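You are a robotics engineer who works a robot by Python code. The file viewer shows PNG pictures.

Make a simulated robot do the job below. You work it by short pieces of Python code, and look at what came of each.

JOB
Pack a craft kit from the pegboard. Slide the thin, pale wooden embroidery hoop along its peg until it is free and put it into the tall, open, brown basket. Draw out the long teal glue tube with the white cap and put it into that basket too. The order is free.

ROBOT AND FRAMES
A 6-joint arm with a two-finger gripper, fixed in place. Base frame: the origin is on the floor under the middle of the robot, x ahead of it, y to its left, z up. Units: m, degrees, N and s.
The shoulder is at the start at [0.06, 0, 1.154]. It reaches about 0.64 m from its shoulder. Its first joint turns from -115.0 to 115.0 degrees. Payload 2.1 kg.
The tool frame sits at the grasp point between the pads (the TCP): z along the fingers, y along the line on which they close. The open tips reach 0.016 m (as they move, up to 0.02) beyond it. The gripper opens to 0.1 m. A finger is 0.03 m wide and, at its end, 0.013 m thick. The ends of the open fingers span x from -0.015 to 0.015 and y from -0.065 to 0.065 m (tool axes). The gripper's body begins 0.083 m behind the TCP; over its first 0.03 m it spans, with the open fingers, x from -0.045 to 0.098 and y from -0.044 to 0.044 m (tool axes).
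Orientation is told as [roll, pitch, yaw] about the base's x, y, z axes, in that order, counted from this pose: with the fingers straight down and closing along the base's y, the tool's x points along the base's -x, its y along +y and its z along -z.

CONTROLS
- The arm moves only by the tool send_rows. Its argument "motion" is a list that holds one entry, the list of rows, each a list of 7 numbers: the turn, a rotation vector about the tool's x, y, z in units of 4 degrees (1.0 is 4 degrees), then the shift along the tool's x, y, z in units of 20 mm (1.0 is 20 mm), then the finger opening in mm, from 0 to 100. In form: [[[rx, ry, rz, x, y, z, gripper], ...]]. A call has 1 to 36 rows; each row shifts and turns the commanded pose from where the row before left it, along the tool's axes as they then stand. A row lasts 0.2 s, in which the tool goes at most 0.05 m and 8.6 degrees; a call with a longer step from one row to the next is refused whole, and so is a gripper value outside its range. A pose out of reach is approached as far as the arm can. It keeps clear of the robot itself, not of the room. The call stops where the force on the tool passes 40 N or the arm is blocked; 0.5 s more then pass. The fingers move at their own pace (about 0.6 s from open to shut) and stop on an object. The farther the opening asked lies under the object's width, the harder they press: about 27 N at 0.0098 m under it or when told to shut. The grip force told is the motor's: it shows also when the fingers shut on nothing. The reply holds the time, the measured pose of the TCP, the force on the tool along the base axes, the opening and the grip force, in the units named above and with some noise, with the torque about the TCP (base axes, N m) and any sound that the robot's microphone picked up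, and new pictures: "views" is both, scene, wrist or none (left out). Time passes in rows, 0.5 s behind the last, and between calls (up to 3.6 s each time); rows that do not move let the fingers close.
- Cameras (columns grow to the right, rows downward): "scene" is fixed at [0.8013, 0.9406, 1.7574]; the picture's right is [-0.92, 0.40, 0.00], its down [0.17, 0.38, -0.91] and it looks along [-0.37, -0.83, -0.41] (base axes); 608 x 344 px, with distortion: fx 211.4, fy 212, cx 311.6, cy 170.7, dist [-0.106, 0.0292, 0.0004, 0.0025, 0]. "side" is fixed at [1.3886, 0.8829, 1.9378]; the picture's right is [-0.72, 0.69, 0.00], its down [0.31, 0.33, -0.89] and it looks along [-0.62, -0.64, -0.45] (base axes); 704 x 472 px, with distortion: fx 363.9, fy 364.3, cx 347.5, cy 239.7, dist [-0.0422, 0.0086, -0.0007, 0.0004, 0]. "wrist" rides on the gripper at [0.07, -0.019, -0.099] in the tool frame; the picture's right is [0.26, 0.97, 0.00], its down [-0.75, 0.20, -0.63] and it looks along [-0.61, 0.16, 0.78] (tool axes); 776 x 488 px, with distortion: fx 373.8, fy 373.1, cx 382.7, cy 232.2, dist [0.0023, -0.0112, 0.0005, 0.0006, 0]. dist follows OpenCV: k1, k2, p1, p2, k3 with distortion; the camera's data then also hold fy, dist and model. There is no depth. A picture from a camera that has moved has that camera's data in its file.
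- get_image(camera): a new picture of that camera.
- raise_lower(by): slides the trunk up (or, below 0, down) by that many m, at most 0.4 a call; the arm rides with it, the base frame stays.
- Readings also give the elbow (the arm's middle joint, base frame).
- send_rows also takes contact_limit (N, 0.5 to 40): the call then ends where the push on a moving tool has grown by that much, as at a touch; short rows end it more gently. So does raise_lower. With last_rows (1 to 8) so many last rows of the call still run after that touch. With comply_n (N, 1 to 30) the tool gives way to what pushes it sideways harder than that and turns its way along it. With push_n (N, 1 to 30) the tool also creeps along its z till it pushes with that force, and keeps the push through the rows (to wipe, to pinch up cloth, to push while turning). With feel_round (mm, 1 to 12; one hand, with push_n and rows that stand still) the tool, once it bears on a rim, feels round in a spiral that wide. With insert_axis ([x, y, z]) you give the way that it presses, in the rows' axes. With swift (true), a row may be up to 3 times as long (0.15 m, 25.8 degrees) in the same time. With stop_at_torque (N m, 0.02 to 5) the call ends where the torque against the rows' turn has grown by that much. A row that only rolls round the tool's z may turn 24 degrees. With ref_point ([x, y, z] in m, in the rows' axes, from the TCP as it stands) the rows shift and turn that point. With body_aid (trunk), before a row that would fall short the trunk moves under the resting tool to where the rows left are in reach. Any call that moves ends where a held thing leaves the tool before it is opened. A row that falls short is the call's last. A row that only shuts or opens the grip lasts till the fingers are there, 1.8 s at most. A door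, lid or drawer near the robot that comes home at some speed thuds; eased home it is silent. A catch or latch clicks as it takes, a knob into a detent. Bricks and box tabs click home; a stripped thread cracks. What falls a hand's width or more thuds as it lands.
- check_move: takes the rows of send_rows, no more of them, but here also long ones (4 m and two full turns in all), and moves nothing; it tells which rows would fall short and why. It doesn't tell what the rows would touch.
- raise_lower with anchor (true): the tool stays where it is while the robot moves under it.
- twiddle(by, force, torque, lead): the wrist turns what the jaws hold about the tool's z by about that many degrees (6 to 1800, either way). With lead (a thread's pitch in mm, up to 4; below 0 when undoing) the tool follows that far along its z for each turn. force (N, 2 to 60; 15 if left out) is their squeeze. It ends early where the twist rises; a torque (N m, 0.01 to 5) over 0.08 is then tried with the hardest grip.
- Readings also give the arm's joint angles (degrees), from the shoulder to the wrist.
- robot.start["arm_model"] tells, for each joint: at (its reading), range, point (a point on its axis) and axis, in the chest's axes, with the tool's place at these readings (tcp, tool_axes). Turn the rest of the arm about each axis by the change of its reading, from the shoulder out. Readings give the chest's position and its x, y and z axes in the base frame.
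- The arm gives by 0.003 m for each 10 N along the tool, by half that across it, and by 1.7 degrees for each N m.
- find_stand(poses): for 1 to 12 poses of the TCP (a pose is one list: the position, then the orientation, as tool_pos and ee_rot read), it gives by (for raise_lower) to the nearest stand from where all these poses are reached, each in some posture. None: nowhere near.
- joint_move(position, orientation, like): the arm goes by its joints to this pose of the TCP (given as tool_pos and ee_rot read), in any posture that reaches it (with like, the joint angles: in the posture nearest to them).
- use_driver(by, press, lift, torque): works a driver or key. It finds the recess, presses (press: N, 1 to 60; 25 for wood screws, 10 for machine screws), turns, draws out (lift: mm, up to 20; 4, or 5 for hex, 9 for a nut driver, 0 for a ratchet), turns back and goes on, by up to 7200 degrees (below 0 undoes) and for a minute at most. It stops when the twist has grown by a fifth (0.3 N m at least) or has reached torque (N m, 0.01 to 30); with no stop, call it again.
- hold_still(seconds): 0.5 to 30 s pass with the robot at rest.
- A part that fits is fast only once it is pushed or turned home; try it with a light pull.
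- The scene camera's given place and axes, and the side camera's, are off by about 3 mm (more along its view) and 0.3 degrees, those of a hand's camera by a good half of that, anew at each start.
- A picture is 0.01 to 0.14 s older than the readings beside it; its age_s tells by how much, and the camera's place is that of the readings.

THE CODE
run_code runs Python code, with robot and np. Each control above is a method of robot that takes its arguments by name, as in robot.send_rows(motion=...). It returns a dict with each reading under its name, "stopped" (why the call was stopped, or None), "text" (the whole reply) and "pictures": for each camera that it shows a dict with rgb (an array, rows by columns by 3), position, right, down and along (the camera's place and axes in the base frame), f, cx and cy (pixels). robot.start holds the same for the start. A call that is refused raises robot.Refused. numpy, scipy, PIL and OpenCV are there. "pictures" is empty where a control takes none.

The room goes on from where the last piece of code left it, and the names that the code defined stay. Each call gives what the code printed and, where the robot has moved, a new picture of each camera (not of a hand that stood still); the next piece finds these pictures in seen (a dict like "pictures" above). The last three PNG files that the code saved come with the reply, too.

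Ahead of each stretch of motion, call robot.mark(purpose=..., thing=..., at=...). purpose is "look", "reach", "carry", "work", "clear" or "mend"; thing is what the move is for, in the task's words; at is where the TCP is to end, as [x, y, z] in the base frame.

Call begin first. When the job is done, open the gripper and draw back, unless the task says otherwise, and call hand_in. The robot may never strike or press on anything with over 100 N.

Request:
begin()

```text
The code runs in /workdir/runs/start0.
t: 0.0
tool_pos: [0.3253, -0.039, 1.2381]
ee_rot: [0.0, -0.1, 0.0]
wrist_force: [0.4, -0.2, 1.1]
moment: [0.01, 0.0, 0.02]
grip_width: 0.1001
grip_force: 0.0
joint angles: [8.2, 17.6, 0.0, 49.6, 0.0, 112.8, -8.2]
elbow: [0.154, -0.0145, 1.3529]
trunk travel left (down, up): [-0.789, 0.201]
chest position: [0.0002, 0.0002, 1.154]
chest axes: [[1.0, 0.0, 0.0], [0.0, 1.0, -0.0001], [0.0, 0.0001, 1.0]]
at 0 s; pictures: scene, wrist, side
```

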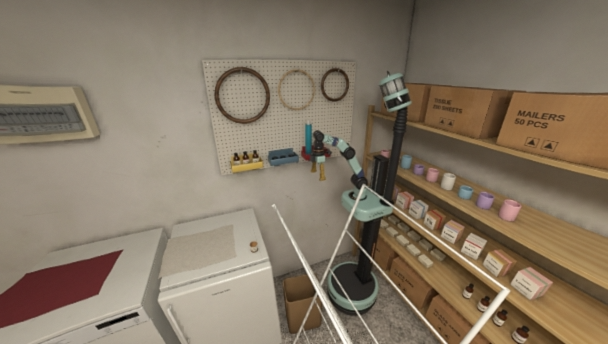

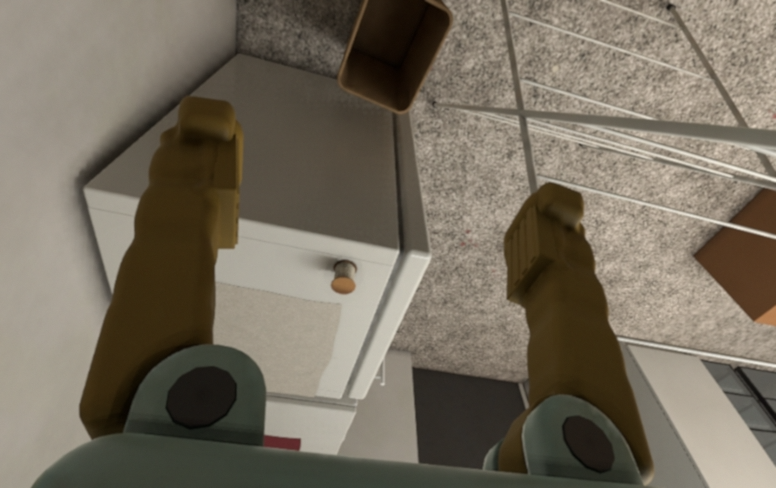

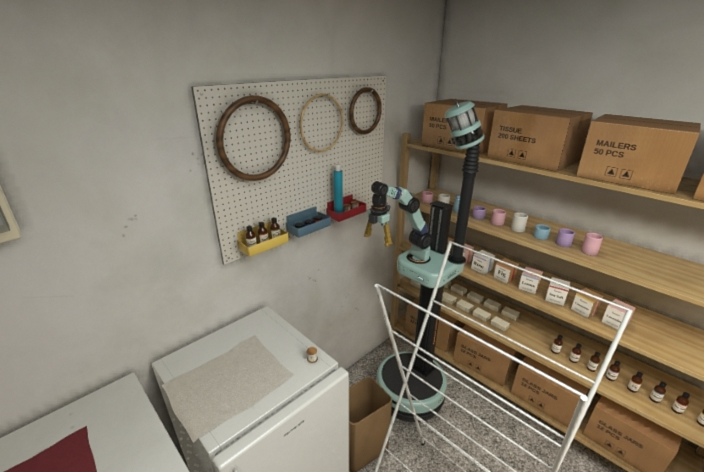

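```python
import pprint
from PIL import Image
s=robot.start
print({k:v for k,v in s.items() if k not in('pictures','text')})
for k,p in s['pictures'].items():
    print(k,{a:b for a,b in p.items() if a!='rgb'})
def crop(p,box,sc,name):
    im=Image.fromarray(np.asarray(p['rgb']).astype(np.uint8)).crop(box)
    im=im.resize((im.width*sc,im.height*sc),Image.BICUBIC); im.save(name)
P0=s['pictures']
crop(P0['side'],(180,60,420,280),5,'a.png')
crop(P0['scene'],(190,45,390,200),6,'b.png')
crop(P0['side'],(300,300,480,472),5,'c.png')
```

```text
{'stopped': None, 't': 0.0, 'tool_pos': [0.3253, -0.039, 1.2381], 'ee_rot': [0.0, -0.1, 0.0], 'wrist_force': [0.4, -0.2, 1.1], 'moment': [0.01, 0.0, 0.02], 'grip_width': 0.1001, 'grip_force': 0.0, 'joint angles': [8.2, 17.6, 0.0, 49.6, 0.0, 112.8, -8.2], 'elbow': [0.154, -0.0145, 1.3529], 'trunk travel left (down, up)': [-0.789, 0.201], 'chest position': [0.0002, 0.0002, 1.154], 'chest axes': [[1.0, 0.0, 0.0], [0.0, 1.0, -0.0001], [0.0, 0.0001, 1.0]], 'arm_model': {'at': [8.24, 17.62, 0.0, 49.59, 0.0, 112.79, -8.23], 'range': [[-112.0, 112.0], [-18.0, 155.0], [0.0, 0.0], [2.0, 147.0], [-164.0, 164.0], [-115.0, 115.0], [-172.0, 172.0]], 'point': [[0.06, -0.0001, -0.1], [0.06, -0.0001, 0.0], [0.0796, -0.003, 0.0625], [0.1537, -0.0137, 0.1991], [0.201, -0.0206, 0.2518], [0.3261, -0.0387, 0.3049], [0.3261, -0.0387, 0.2349]], 'axis': [[0.0, 0.0001, -1.0], [0.1433, 0.9897, 0.0001], [0.0, 0.0, 0.0], [0.1433, 0.9897, 0.0001], [0.9124, -0.1321, 0.3874], [0.1433, 0.9897, 0.0001], [0.0001, 0.0001, -1.0]], 'slides': [False, False, False, False, False, False, False], 'tcp': [0.3261, -0.0387, 0.0849], 'tool_axes': [[-1.0, 0.0001, -0.0001], [0.0001, 1.0, 0.0001], [0.0001, 0.0001, -1.0]]}}
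scene {'position': array([0.8013, 0.9406, 1.7574]), 'right': array([-0.9156,  0.4021,  0.    ]), 'down': array([ 0.1655,  0.3769, -0.9114]), 'along': array([-0.3665, -0.8344, -0.4116]), 'f': 211.4, 'cx': 311.6, 'cy': 170.7, 'fy': 212.0, 'dist': array([-0.106 ,  0.0292,  0.0004,  0.0025,  0.    ]), 'model': 'radial', 'age_s': 0.101}
wrist {'position': array([ 0.2566, -0.0568,  1.3381]), 'right': array([-0.2589,  0.9659, -0.0013]), 'down': array([0.75  , 0.2019, 0.6299]), 'along': array([ 0.6086,  0.1622, -0.7767]), 'f': 373.8, 'cx': 382.7, 'cy': 232.2, 'fy': 373.1, 'dist': array([ 0.0023, -0.0112,  0.0005,  0.0006,  0.    ]), 'model': 'radial', 'age_s': 0.072}
side {'position': array([1.3886, 0.8829, 1.9378]), 'right': array([-0.7215,  0.6924,  0.    ]), 'down': array([ 0.3145,  0.3277, -0.8909]), 'along': array([-0.6169, -0.6428, -0.4541]), 'f': 363.9, 'cx': 347.5, 'cy': 239.7, 'fy': 364.3, 'dist': array([-0.0422,  0.0086, -0.0007,  0.0004,  0.    ]), 'model': 'radial', 'age_s': 0.101}
at 0 s; pictures: a.png, b.png, c.png
```

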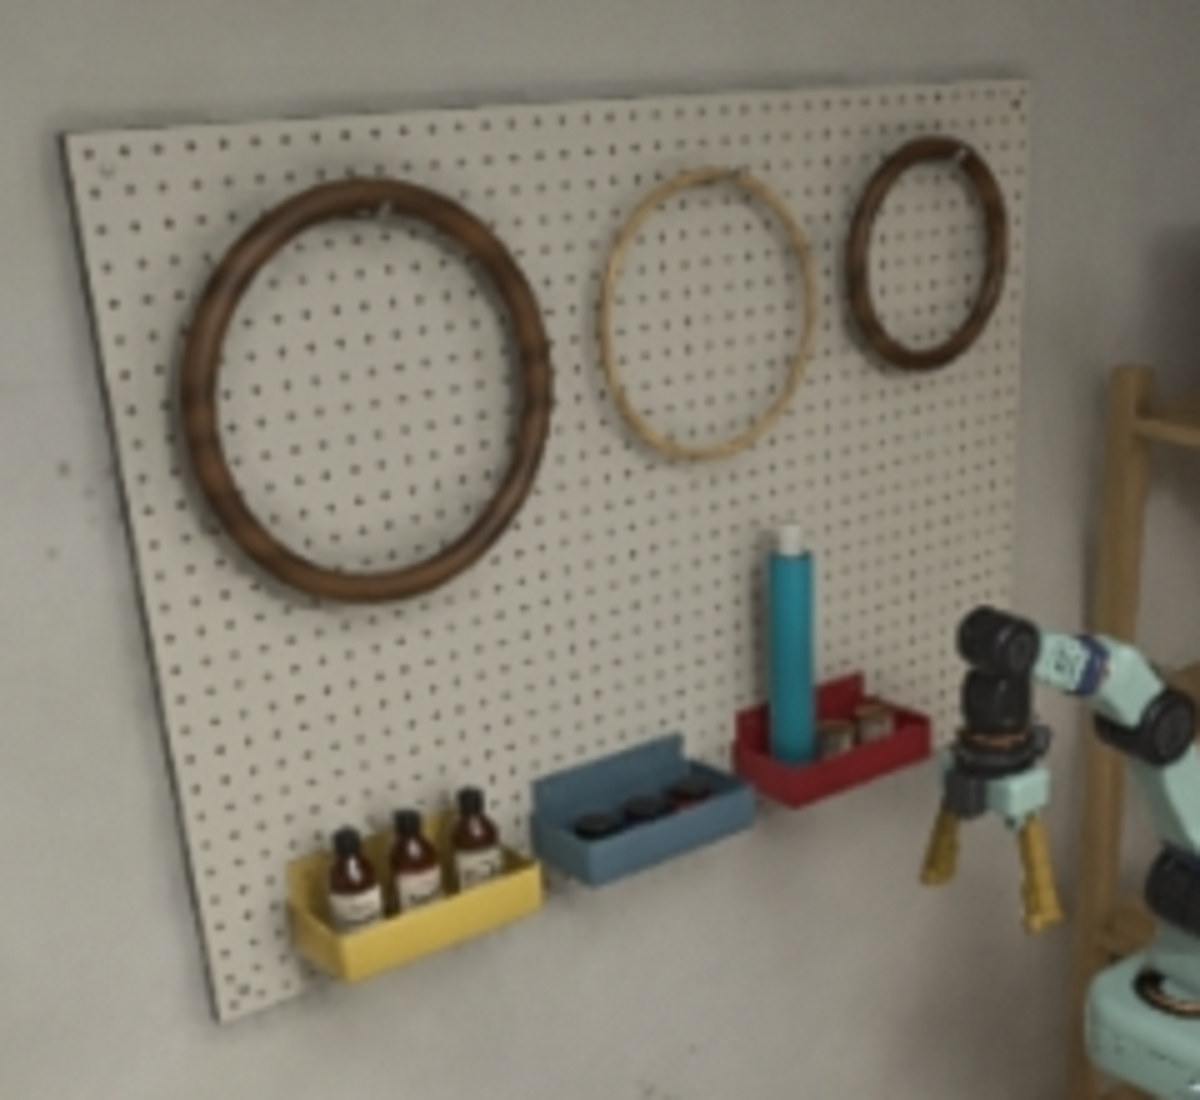

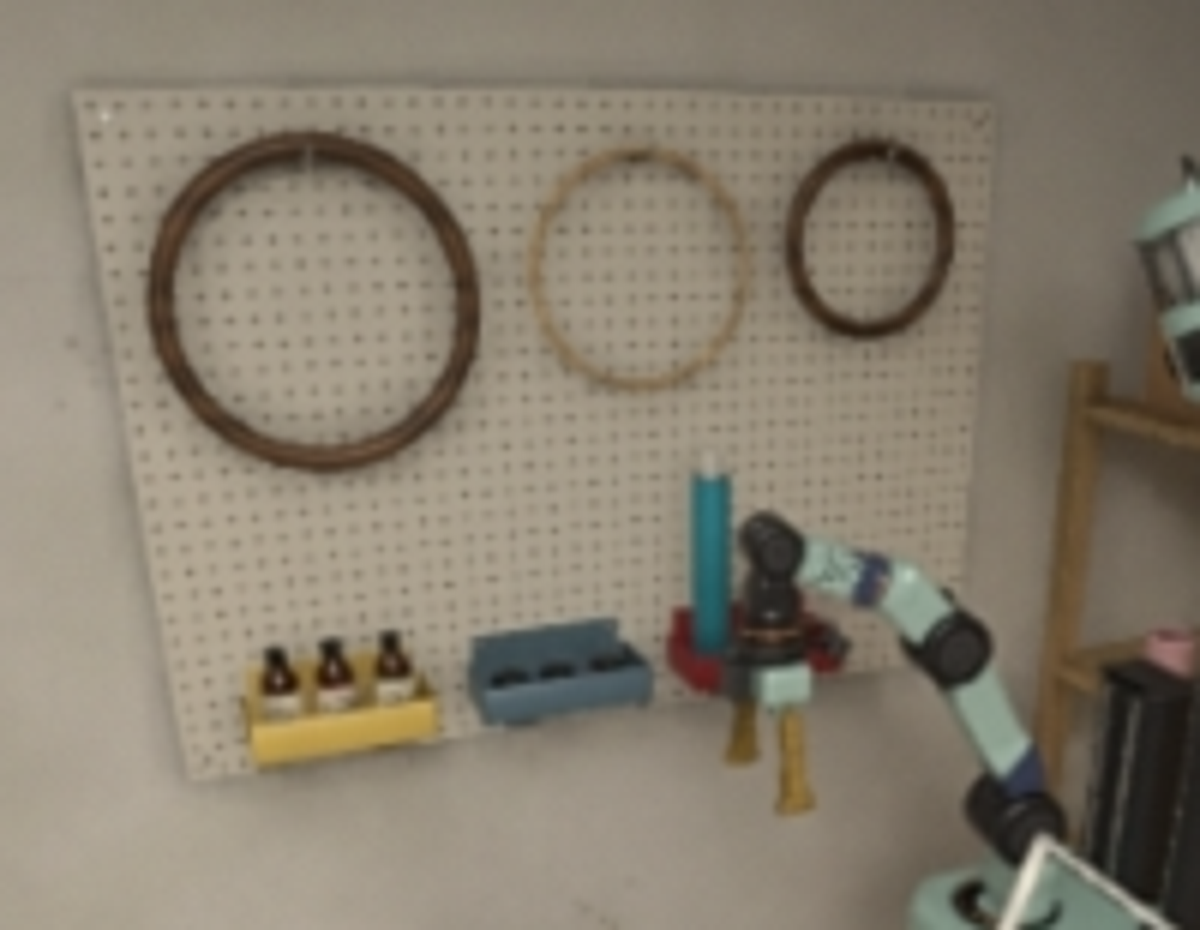

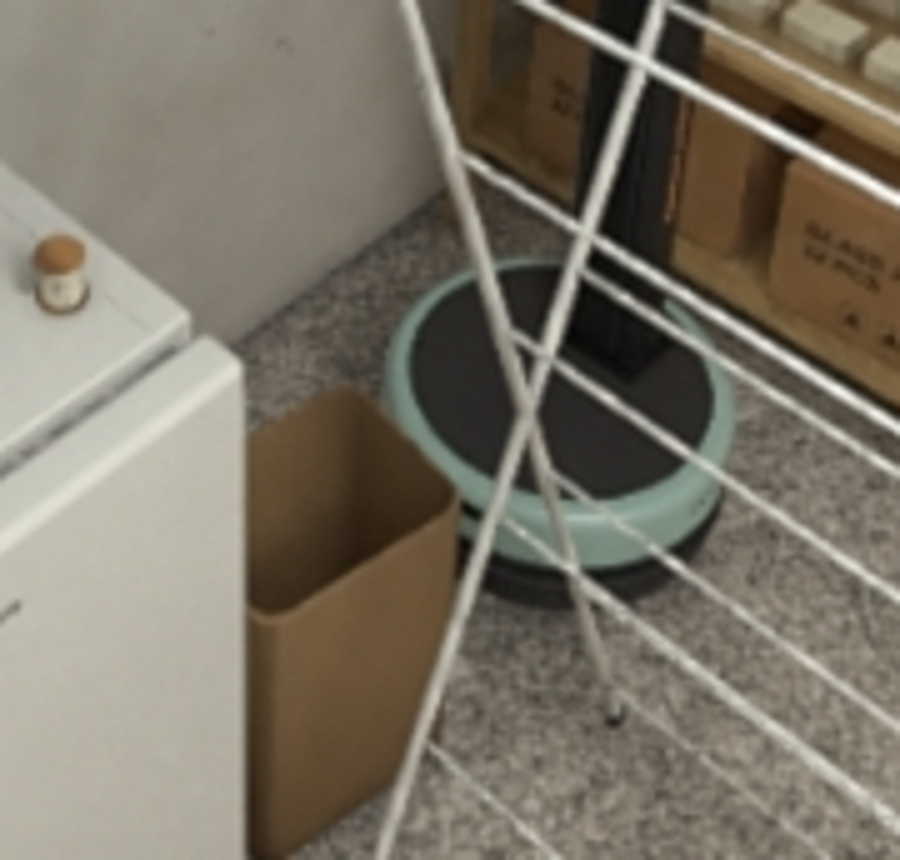

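```python
import cv2
def K(p): return np.array([[p['f'],0,p['cx']],[0,p.get('fy',p['f']),p['cy']],[0,0,1.]])
def Rc(p): return np.array([p['right'],p['down'],p['along']],float)
def ray(p,uv):
    n=cv2.undistortPointsIter(np.array([[uv]],float),K(p),np.array(p['dist'],float),None,None,(3,100,1e-9))[0,0]
    d=Rc(p).T@np.array([n[0],n[1],1]); return np.array(p['position'],float),d/np.linalg.norm(d)
def proj(p,X):
    X=np.atleast_2d(np.array(X,float)); c=(X-p['position'])@Rc(p).T
    return cv2.projectPoints(c,np.zeros(3),np.zeros(3),K(p),np.array(p['dist'],float))[0][:,0]
def tri(*obs):
    A=np.zeros((3,3));b=np.zeros(3);rs=[ray(p,uv) for p,uv in obs]
    for o,d in rs:
        M=np.eye(3)-np.outer(d,d);A+=M;b+=M@o
    X=np.linalg.solve(A,b)
    return X.round(4),[round(float(np.linalg.norm(np.cross(X-o,d))),4) for o,d in rs]
def onplane(p,uv,ax,val):
    o,d=ray(p,uv); return o+d*(val-o[ax])/d[ax]
def un(box,sc,u,v): return (box[0]+(u+.5)/sc-.5,box[1]+(v+.5)/sc-.5)
A=lambda u,v:(P0['side'],un((180,60),5,u,v))
B=lambda u,v:(P0['scene'],un((190,45),6,u,v))
for n,a,b in [('TL',(65,134),(72,91)),('TR',(1030,80),(996,100)),('BL',(222,1021),(190,780)),('capTop',(791,527),(711,455)),('tubeTop',(791,553),(711,476)),
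 ('hoopTop',(722,175),(640,152)),('hoopBot',(695,455),(636,386)),('bigpeg',(388,205),(309,150)),('smallpeg',(963,152),(893,147)),('yel FL top',(343,937),(252,728)),('yel FR top',(541,866),(438,700)),('bot1',(346,832),(276,651)),('finger',(1043,925),(795,810))]:
    print(n,tri(A(*a),B(*b)))
crop(P0['wrist'],(300,0,500,140),6,'a.png')
crop(P0['scene'],(260,250,360,344),10,'b.png')
crop(P0['side'],(290,80,390,170),12,'c.png')
```

```text
TL (array([ 0.8554, -0.4247,  1.8538]), [0.0059, 0.0059])
TR (array([-0.1214, -0.4113,  1.8555]), [0.008, 0.008])
BL (array([ 0.8546, -0.4222,  1.166 ]), [0.009, 0.009])
capTop (array([ 0.2575, -0.36  ,  1.4808]), [0.0058, 0.0058])
tubeTop (array([ 0.2579, -0.3598,  1.4567]), [0.0065, 0.0065])
hoopTop (array([ 0.3346, -0.3559,  1.7944]), [0.0038, 0.0038])
hoopBot (array([ 0.3243, -0.4157,  1.5515]), [0.0073, 0.0073])
bigpeg (array([ 0.6579, -0.3495,  1.797 ]), [0.005, 0.005])
smallpeg (array([ 0.0549, -0.3389,  1.8001]), [0.0061, 0.0061])
yel FL top (array([ 0.7816, -0.3285,  1.2532]), [0.0074, 0.0074])
yel FR top (array([ 0.5893, -0.3244,  1.2538]), [0.0075, 0.0075])
bot1 (array([ 0.7442, -0.3723,  1.3182]), [0.0058, 0.0058])
finger (array([0.3445, 0.0379, 1.2426]), [0.006, 0.006])
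at 0 s; pictures: a.png, b.png, c.png
```

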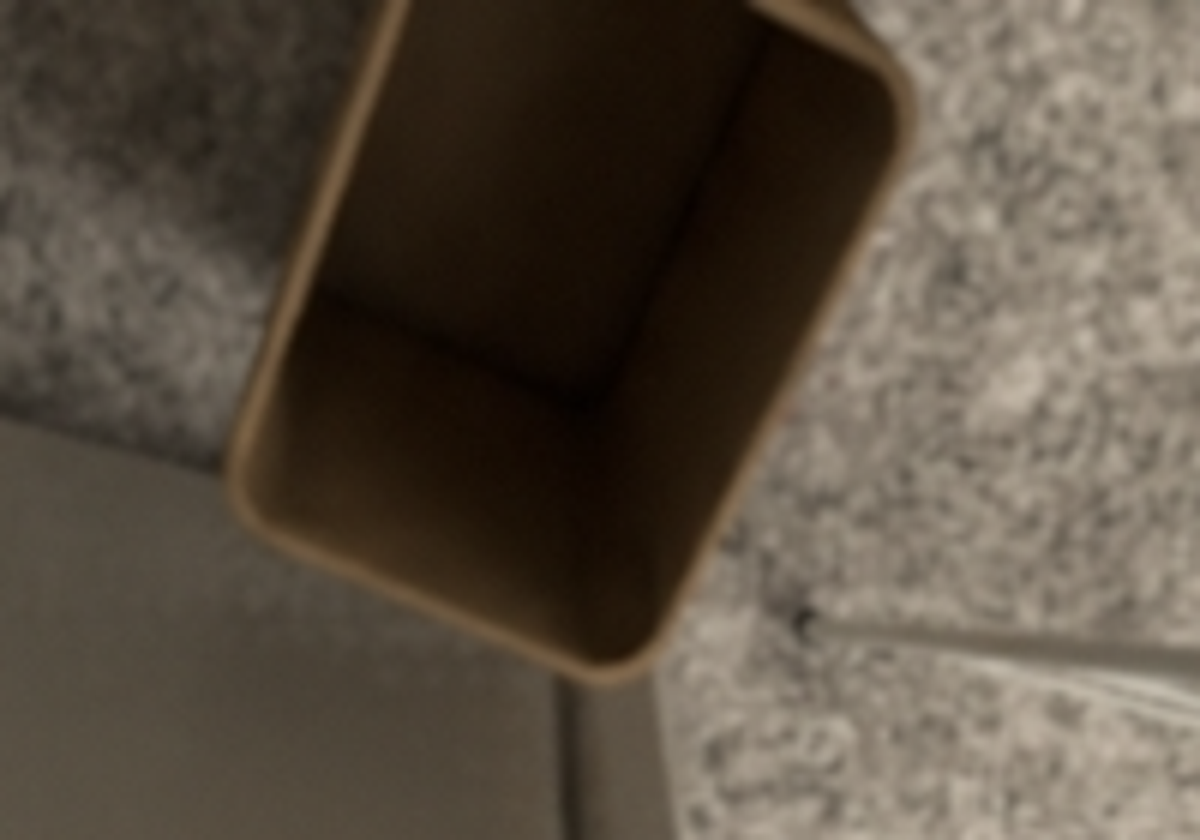

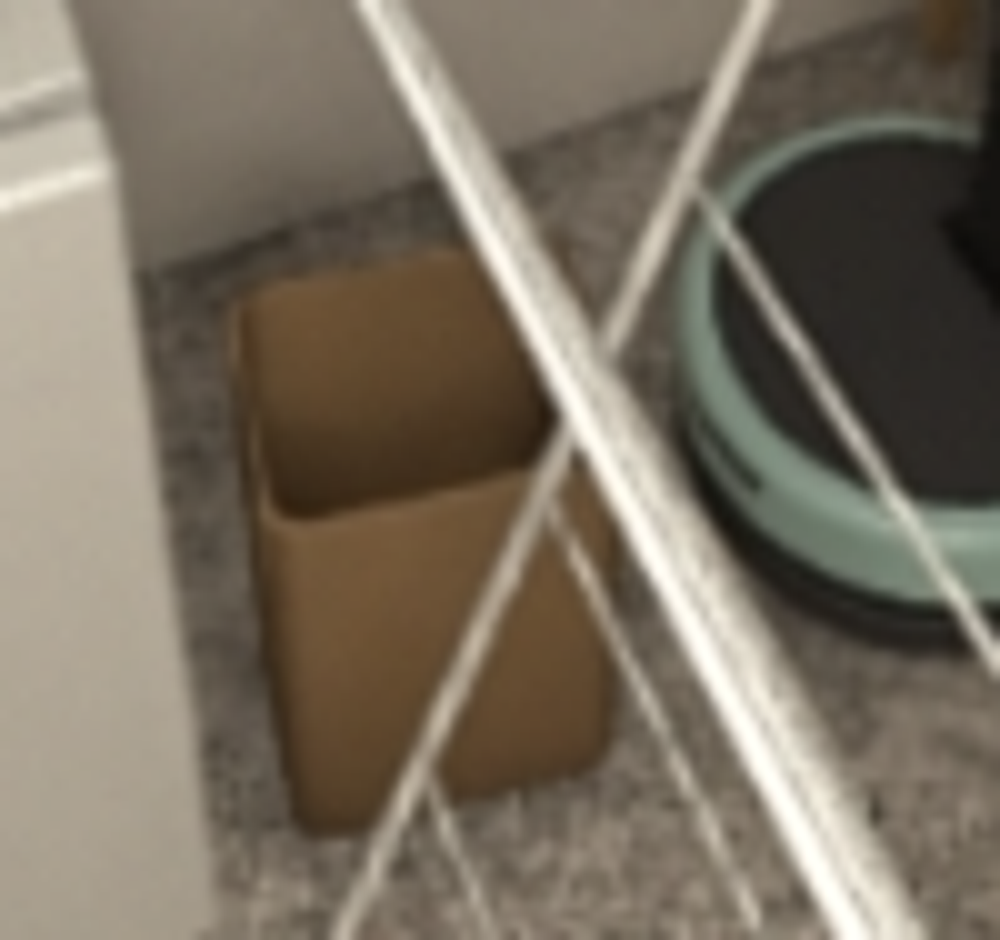

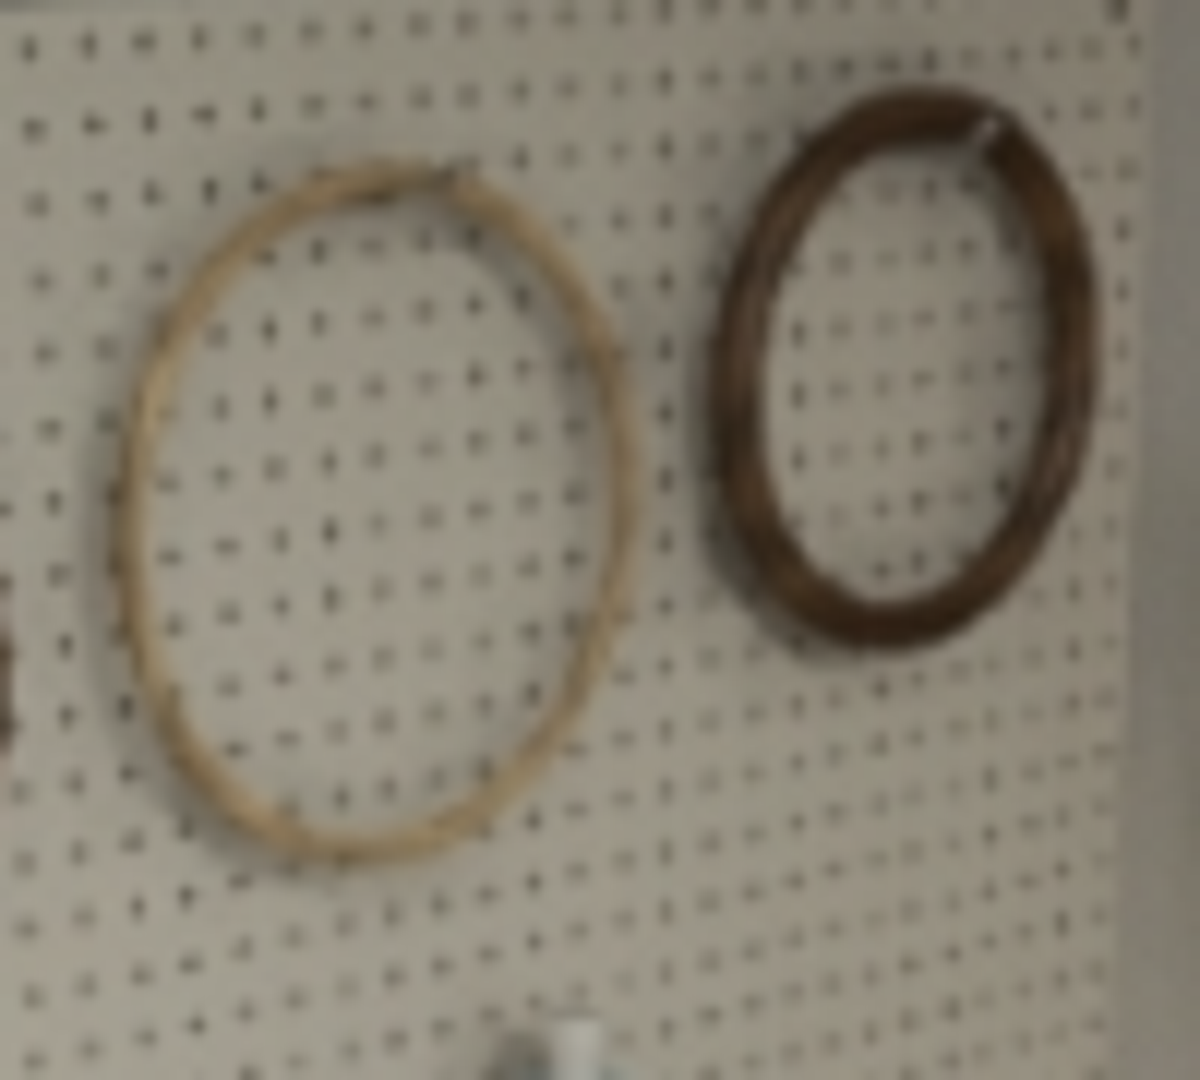

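```python
def avg(cam,n=8):
    ps=[robot.get_image(camera=cam)['pictures'][cam] for _ in range(n)]
    p=dict(ps[-1]); p['rgb']=np.mean([q['rgb'].astype(float) for q in ps],0); return p
P1={c:avg(c,10) for c in('scene','side','wrist')}
W=lambda u,v:(P0['wrist'],un((300,0),6,u,v))
C=lambda u,v:(P0['side'],un((300,300),5,u,v))
D=lambda u,v:(P0['scene'],un((260,250),10,u,v))
print('basket +x+y',tri(W(615,675),C(268,615),D(293,522)))
print('basket -x+y',tri(W(905,90),C(457,497)))
print('basket +x-y',tri(W(238,505),D(238,305)))
print('rack foot',tri(W(803,620),C(615,716)))
print('fridge top front corner',tri((P0['wrist'],(429,254)),C(240,365),D(110,165)))
print('jar',tri((P0['wrist'],(343,285)),(P0['side'],(312,350)),(P0['scene'],(253,243))))
print('rack top1',tri((P0['side'],(377,286)),(P0['scene'],(274,206))))
print('rack top2',tri((P0['side'],(451,242)),(P0['scene'],(364,186))))
crop(P1['side'],(300,80,350,115),24,'a.png')
crop(P1['scene'],(275,58,320,88),26,'b.png')
crop(P1['side'],(315,155,385,230),14,'c.png')
```

```text
basket +x+y (array([0.5924, 0.0852, 0.4038]), [0.0022, 0.009, 0.0077])
basket -x+y (array([0.3581, 0.1253, 0.3914]), [0.0011, 0.0011])
basket +x-y (array([ 0.5686, -0.0881,  0.4144]), [0.007, 0.007])
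rack foot (array([0.4959, 0.2678, 0.3789]), [0.1261, 0.1261])
fridge top front corner (array([0.6804, 0.1394, 0.8403]), [0.0056, 0.008, 0.0121])
jar (array([ 0.74  , -0.0026,  0.8988]), [0.0067, 0.0077, 0.0134])
rack top1 (array([0.6611, 0.2579, 1.2942]), [0.0055, 0.0055])
rack top2 (array([0.2443, 0.2647, 1.2986]), [0.0018, 0.0018])
at 0 s; pictures: a.png, b.png, c.png
```

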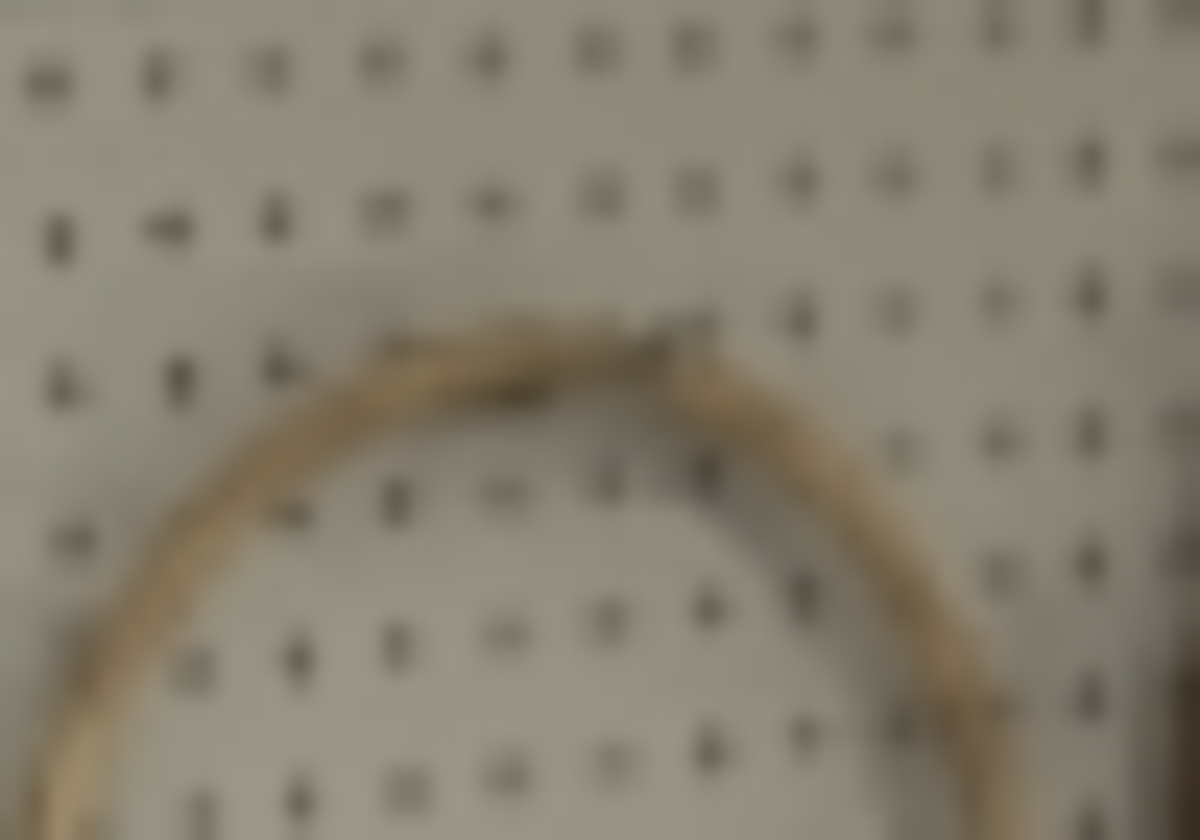

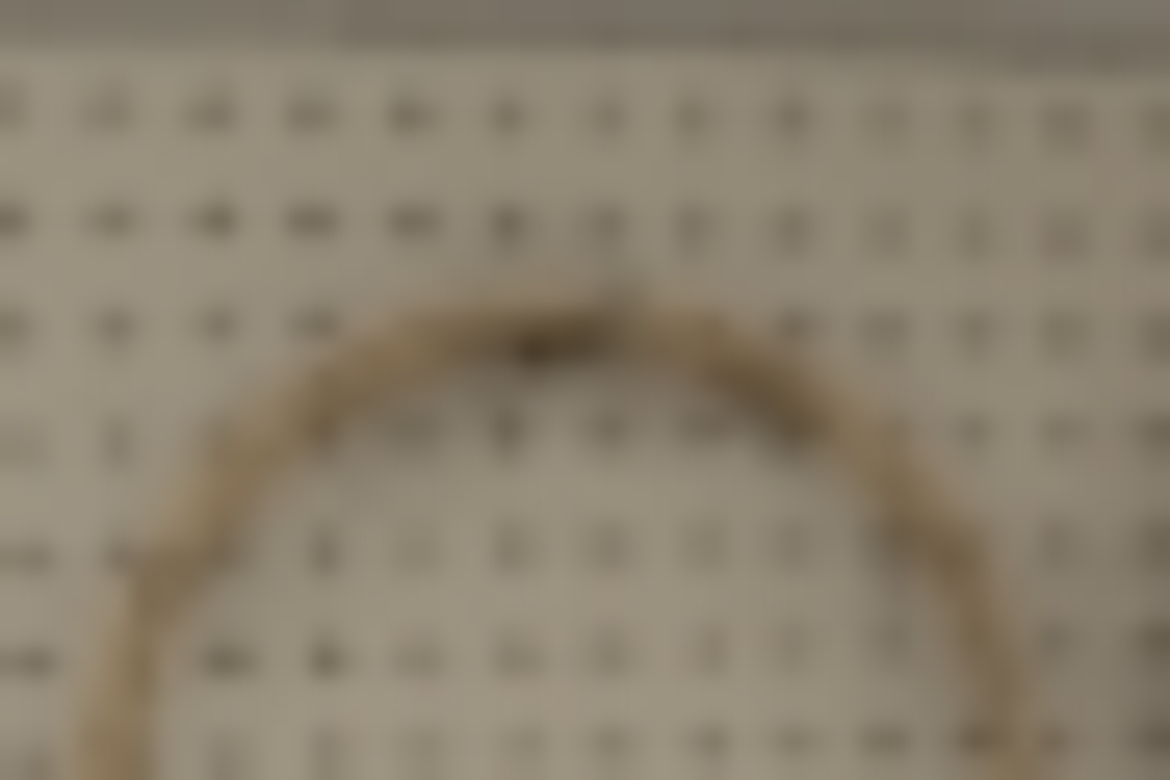

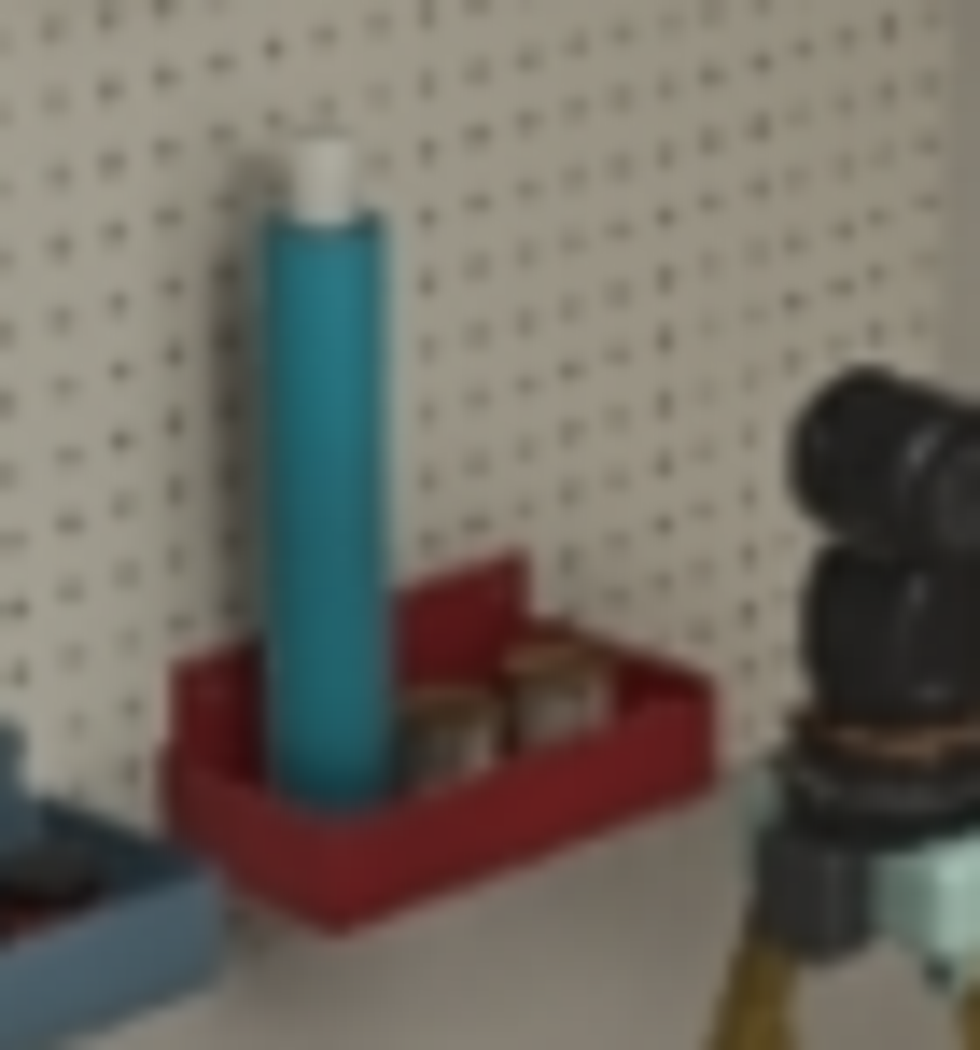

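```python
from scipy.spatial.transform import Rotation as Rot, Slerp
from scipy.optimize import least_squares
from PIL import ImageDraw
np.set_printoptions(precision=4,suppress=True,linewidth=150)
AM=s['arm_model']; q0=np.array(AM['at']); PT=np.array(AM['point']); AX=np.array(AM['axis']); RNG=np.array(AM['range'])
R0=np.diag([-1.,1,-1])
def fk(q,cz):
    R=np.eye(3);t=np.zeros(3);pts=[];axs=[]
    for i in range(7):
        pts.append(R@PT[i]+t); axs.append(R@AX[i])
        if i==2: continue
        Ri=Rot.from_rotvec(AX[i]/np.linalg.norm(AX[i])*np.radians(q[i]-q0[i])).as_matrix()
        t=t+R@(PT[i]-Ri@PT[i]); R=R@Ri
    o=np.array([0,0,cz])
    return R@np.array(AM['tcp'])+t+o, R@R0, np.array(pts)+o, np.array(axs)
IDX=[0,1,3,4,5,6]
def ik(p,R,cz,qi):
    def f(x):
        q=np.zeros(7);q[IDX]=x;a,b,_,_=fk(q,cz)
        return np.r_[a-p,0.2*Rot.from_matrix(b@R.T).as_rotvec()]
    r=least_squares(f,np.clip(np.array(qi,float)[IDX],RNG[IDX,0]+.01,RNG[IDX,1]-.01),bounds=(RNG[IDX,0],RNG[IDX,1]))
    q=np.zeros(7);q[IDX]=r.x;return q,float(np.linalg.norm(r.fun))
def R_of(e): return Rot.from_euler('xyz',e,degrees=True).as_matrix()@R0
def e_of(R): return Rot.from_matrix(R@R0.T).as_euler('xyz',degrees=True)
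print(np.linalg.norm(PT[3]-PT[1]),np.linalg.norm(PT[5]-PT[3]))
# hoop centre line points (crop 290,80 x12 side ; 190,45 x6 scene)
hs=[(380,178),(300,200),(230,255),(170,350),(135,470),(133,580),(165,710),(240,815),(340,853),(440,835),(530,765),(595,660),(622,540),(615,390),(570,280),(500,208)]
hb=[(640,152),(590,168),(552,210),(536,270),(550,330),(590,372),(636,386),(690,370),(730,325),(746,265),(730,200),(690,163)]
obs=[(P0['side'],un((290,80),12,*a)) for a in hs]+[B(*a) for a in hb]
for y in(-0.40,-0.39,-0.38,-0.37):
    for sel in (obs[:16],obs[16:]):
        X=np.array([onplane(p,uv,1,y) for p,uv in sel])
        r=least_squares(lambda c:np.hypot(X[:,0]-c[0],X[:,2]-c[1])-c[2],[.33,1.68,.11]); print(y,r.x,r.fun.std().round(4))
im=P1['wrist']['rgb']; g=(255*(im/255)**0.5)
crop({'rgb':g},(320,0,470,125),8,'a.png')
crop(P1['side'],(355,170,480,300),9,'b.png')
crop(P1['scene'],(295,115,405,230),10,'c.png')
```

```text
0.22046646003417392 0.20381462165409037
-0.4 [0.3146 1.6673 0.1204] 0.0007
-0.4 [0.3151 1.6806 0.1192] 0.0016
-0.39 [0.323  1.6694 0.1194] 0.0007
-0.39 [0.3188 1.6812 0.1183] 0.0016
-0.38 [0.3314 1.6715 0.1185] 0.0007
-0.38 [0.3224 1.6817 0.1174] 0.0016
-0.37 [0.3397 1.6736 0.1176] 0.0007
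-0.37 [0.326  1.6823 0.1165] 0.0016
at 0 s; pictures: a.png, b.png, c.png
```

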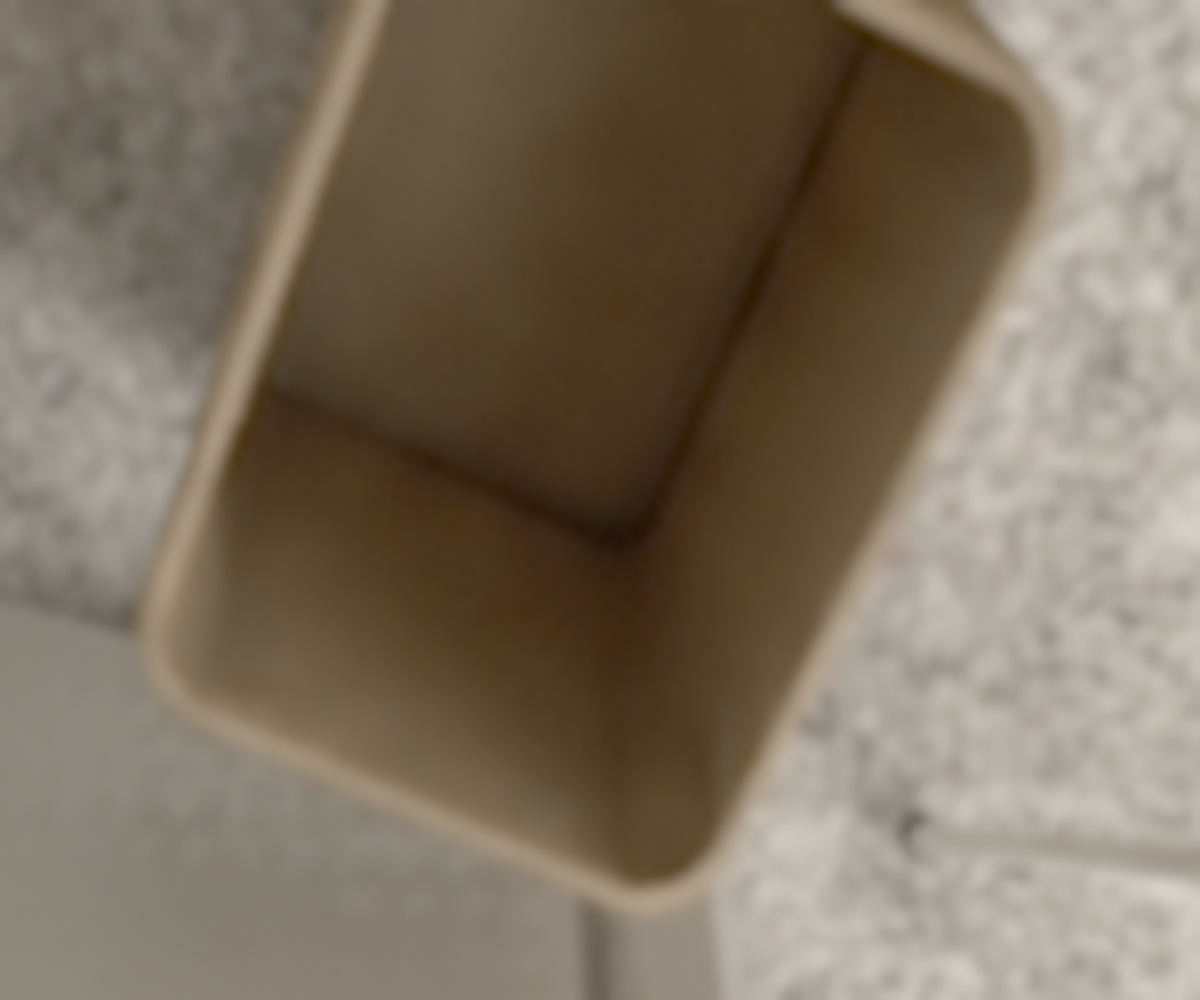

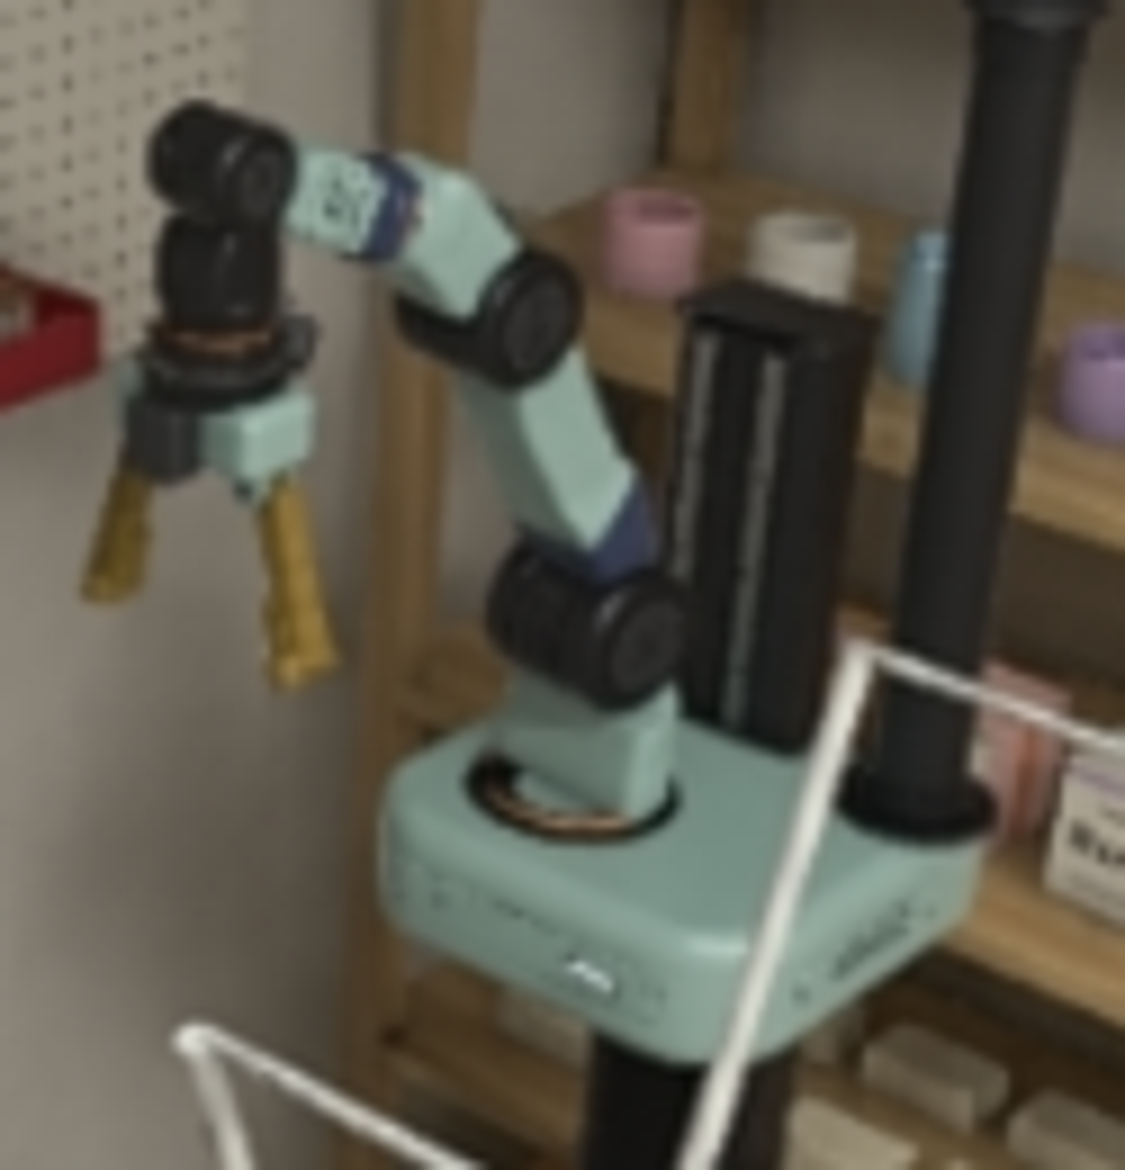

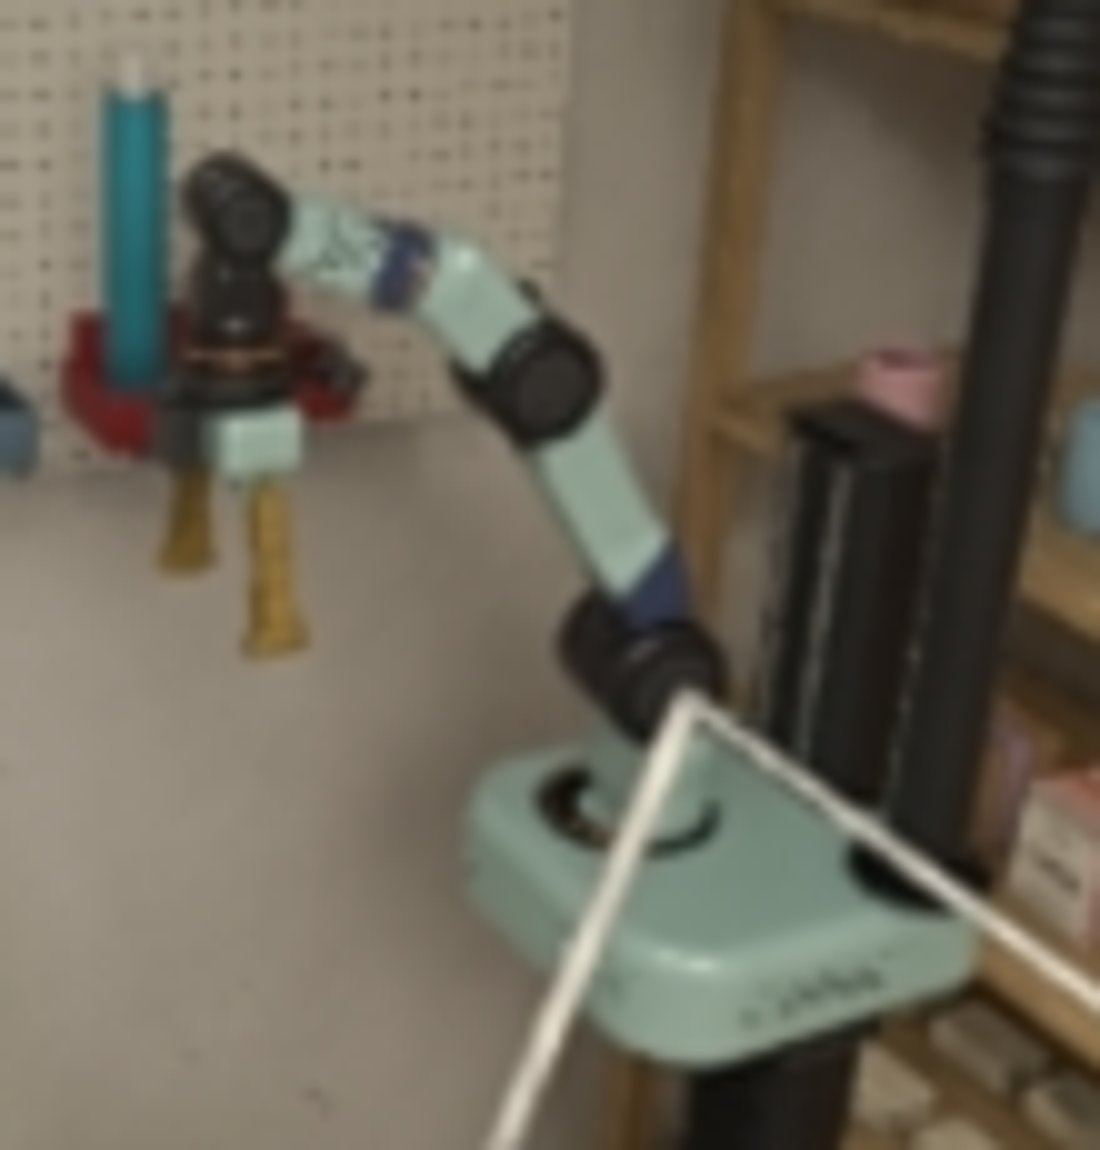

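```python
W2=lambda u,v:(P0['wrist'],un((320,0),8,u,v))
edges={'+y':[(1022,215),(870,520),(735,800)],'+x':[(225,707),(400,790),(580,872)],'-y':[(390,3),(285,300),(185,580)],'-x':[(838,14),(910,52),(985,88)]}
def rect(c,pts,key):
    a=c[2];u=np.array([np.cos(a),np.sin(a)]);v=np.array([-np.sin(a),np.cos(a)]);d=pts[:,:2]-c[:2]
    return {'+y':d@v-c[4],'-y':d@v+c[4],'+x':d@u-c[3],'-x':d@u+c[3]}[key]
for h in(0.38,0.39,0.40,0.41):
    X={k:np.array([onplane(*W2(*a),2,h) for a in v]) for k,v in edges.items()}
    r=least_squares(lambda c:np.concatenate([rect(c,X[k],k) for k in X]),[.46,.02,-.15,.12,.09])
    c=r.x;print(h,c,np.degrees(c[2]),r.fun.std().round(4))
    for k,v in {'+x':[(275,390),(600,535)],'+y':[(865,45),(655,500)]}.items():
        print('   bottom',k,rect(c,np.array([onplane(*W2(*a),2,0.005) for a in v]),k))
# fridge side plane, from the wrist picture
print(onplane(P0['wrist'],(238,54),2,0.0),onplane(P0['wrist'],(85,186),2,0.84),onplane(P0['wrist'],(400,250),2,0.84),onplane(P0['wrist'],(434,103),2,0.0))
print(tri((P0['wrist'],(85,186)),(P0['side'],(266,306)),(P0['scene'],(252,209))))
```

```text
0.38 [ 0.4688  0.0221 -0.1561  0.1229  0.0921] -8.941285046214668 0.0006
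   bottom +x [-0.0049 -0.0078]
   bottom +y [-0.0053 -0.0072]
0.39 [ 0.4666  0.0213 -0.1561  0.1217  0.0911] -8.94128504737565 0.0006
   bottom +x [-0.0015 -0.0044]
   bottom +y [-0.0032 -0.0051]
0.4 [ 0.4644  0.0205 -0.1561  0.1204  0.0902] -8.941285049895663 0.0006
   bottom +x [ 0.0018 -0.0011]
   bottom +y [-0.0011 -0.003 ]
0.41 [ 0.4622  0.0197 -0.1561  0.1191  0.0892] -8.941285046811116 0.0006
   bottom +x [0.0052 0.0022]
   bottom +y [ 0.001  -0.0009]
[ 0.6913 -0.4407  0.    ] [ 0.6778 -0.4277  0.84  ] [0.6784 0.0876 0.84  ] [0.6779 0.2454 0.    ]
(array([ 0.6821, -0.4321,  0.8439]), [0.0071, 0.0035, 0.0101])
at 0 s; pictures: none, as the robot has not moved
```

```python
def cur(r): return np.array(r['tool_pos']),R_of(r['ee_rot'])
def Rtool(yaw,beta,roll=0):
    # fingers head along azimuth yaw, beta degrees below level; camera underneath at roll 0
    return Rot.from_euler('z',yaw,degrees=True).as_matrix()@Rot.from_euler('y',-(90-beta),degrees=True).as_matrix()@R0@Rot.from_euler('z',roll,degrees=True).as_matrix()
def rows_from(poses,grips):
    out=[]
    for (p,R),(p2,R2),g in zip(poses[:-1],poses[1:],grips):
        out.append([*map(float,np.degrees(Rot.from_matrix(R.T@R2).as_rotvec())/4),*map(float,R.T@(p2-p)/0.02),float(g)])
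    return out
def path(wps,step=0.03,astep=6.0,n=None,ease=True,smooth=0):
    # flowing path through way points; returns poses
    P=np.array([w[0] for w in wps]);Rs=Rot.from_matrix([w[1] for w in wps])
    d=np.maximum(np.linalg.norm(np.diff(P,axis=0),axis=1)/step,np.degrees((Rs[:-1].inv()*Rs[1:]).magnitude())/astep)
    T=np.r_[0,np.cumsum(np.maximum(d,1e-6))]
    n=n or max(2,int(np.ceil(T[-1]+(2 if ease else 0))))
    v=np.ones(n)
    if ease and n>=4: v[[0,-1]]=.35;v[[1,-2]]=.75
    t=np.clip(np.r_[0,np.cumsum(v)]/v.sum()*T[-1],0,T[-1])
    pp=np.array([np.interp(t,T,P[:,i]) for i in range(3)]).T;rr=Slerp(T,Rs)(t)
    qq=rr.as_quat()
    for i in range(1,len(qq)):
        if qq[i]@qq[i-1]<0: qq[i]*=-1
    for _ in range(smooth):
        pp[1:-1]=.25*pp[:-2]+.5*pp[1:-1]+.25*pp[2:]; qq[1:-1]=.25*qq[:-2]+.5*qq[1:-1]+.25*qq[2:]
    return list(zip(pp,Rot.from_quat(qq).as_matrix()))
def show(r): print({k:r[k] for k in r if k in('stopped','t','tool_pos','ee_rot','wrist_force','moment','grip_width','grip_force','joint angles','chest position','trunk travel left (down, up)') or 'sound' in k})
qs=np.array(s['joint angles'])
Rg=Rtool(-78,50); print(Rg,e_of(Rg))
G=np.array([0.255,-0.368,1.43])
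for p in (G+[-.02,.10,.03],G,G+[0,0.005,.055],G+[0,.1,.055]):
    print(p,ik(p,Rg,1.354,qs))
BC=np.array([0.464,0.0205]);BA=np.radians(-8.94);BU=np.array([np.cos(BA),np.sin(BA)]);BV=np.array([-np.sin(BA),np.cos(BA)])
def b2w(u,v,z): return np.r_[BC+u*BU+v*BV,z]
def w2b(X):
    X=np.atleast_2d(X);d=X[:,:2]-BC;return np.c_[d@BU,d@BV,X[:,2]]
for sg in(1,-1):
  for cz in(.5,.55,.6):
    p=b2w(.068,sg*.04,.225);R=Rtool(-8.94+sg*22,50);q,e=ik(p,R,cz,qs);print(sg,cz,p,q,round(e,4),fk(q,cz)[2][[3,4,5]].round(3).tolist())
```

```text
[[-0.1593  0.9781  0.1336]
 [ 0.7493  0.2079 -0.6287]
 [-0.6428  0.     -0.766 ]] [  0. -40. -78.]
[ 0.235 -0.268  1.46 ] (array([ 41.6482,  -8.2355,   0.    ,  91.3308, -24.8539,  65.0439,  40.477 ]), 1.4421883774764394e-13)
[ 0.255 -0.368  1.43 ] (array([ 54.1855,  14.3796,   0.    ,  72.6653, -18.0755,  56.7793,  28.8244]), 7.844490998884731e-10)
[ 0.255 -0.363  1.485] (array([ 53.5842,  20.51  ,   0.    ,  46.8068, -15.9053,  75.835 ,  23.1702]), 8.165214763330936e-11)
[ 0.255 -0.268  1.485] (array([ 38.0232,  -1.8507,   0.    ,  77.1406, -25.4999,  73.6213,  40.376 ]), 3.649920660460515e-09)
1 0.5 [0.5374 0.0494 0.225 ] [  -2.968    68.1291    0.       82.0984  146.3226   11.7162 -154.6351] 0.0 [[0.274, 0.011, 0.554], [0.332, 0.014, 0.513], [0.4, 0.017, 0.394]]
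1 0.55 [0.5374 0.0494 0.225 ] [ -2.9695  79.9969   0.      72.4905 -28.5022 -13.649   20.0627] 0.0 [[0.28, 0.011, 0.558], [0.336, 0.014, 0.515], [0.4, 0.017, 0.394]]
1 0.6 [0.5374 0.0494 0.225 ] [ -2.9689  93.9405   0.      56.9814 -31.924  -12.2956  23.5733] 0.0 [[0.276, 0.011, 0.555], [0.333, 0.014, 0.513], [0.4, 0.017, 0.394]]
-1 0.5 [ 0.525  -0.0296  0.225 ] [ -7.1773  69.2766   0.      79.0385 -94.0391  23.4469 125.411 ] 0.0 [[0.273, 0.027, 0.549], [0.332, 0.034, 0.51], [0.404, 0.043, 0.394]]
-1 0.55 [ 0.525  -0.0296  0.225 ] [ -7.1765  81.2064   0.      69.1187 -98.6241  23.6685 130.4113] 0.0 [[0.279, 0.027, 0.554], [0.336, 0.035, 0.513], [0.404, 0.043, 0.394]]
-1 0.6 [ 0.525  -0.0296  0.225 ] [ -7.1757  95.5905   0.      52.5663 -93.6763  23.4354 125.0139] 0.0 [[0.273, 0.027, 0.549], [0.332, 0.034, 0.51], [0.404, 0.043, 0.394]]
at 0 s; pictures: none, as the robot has not moved
```

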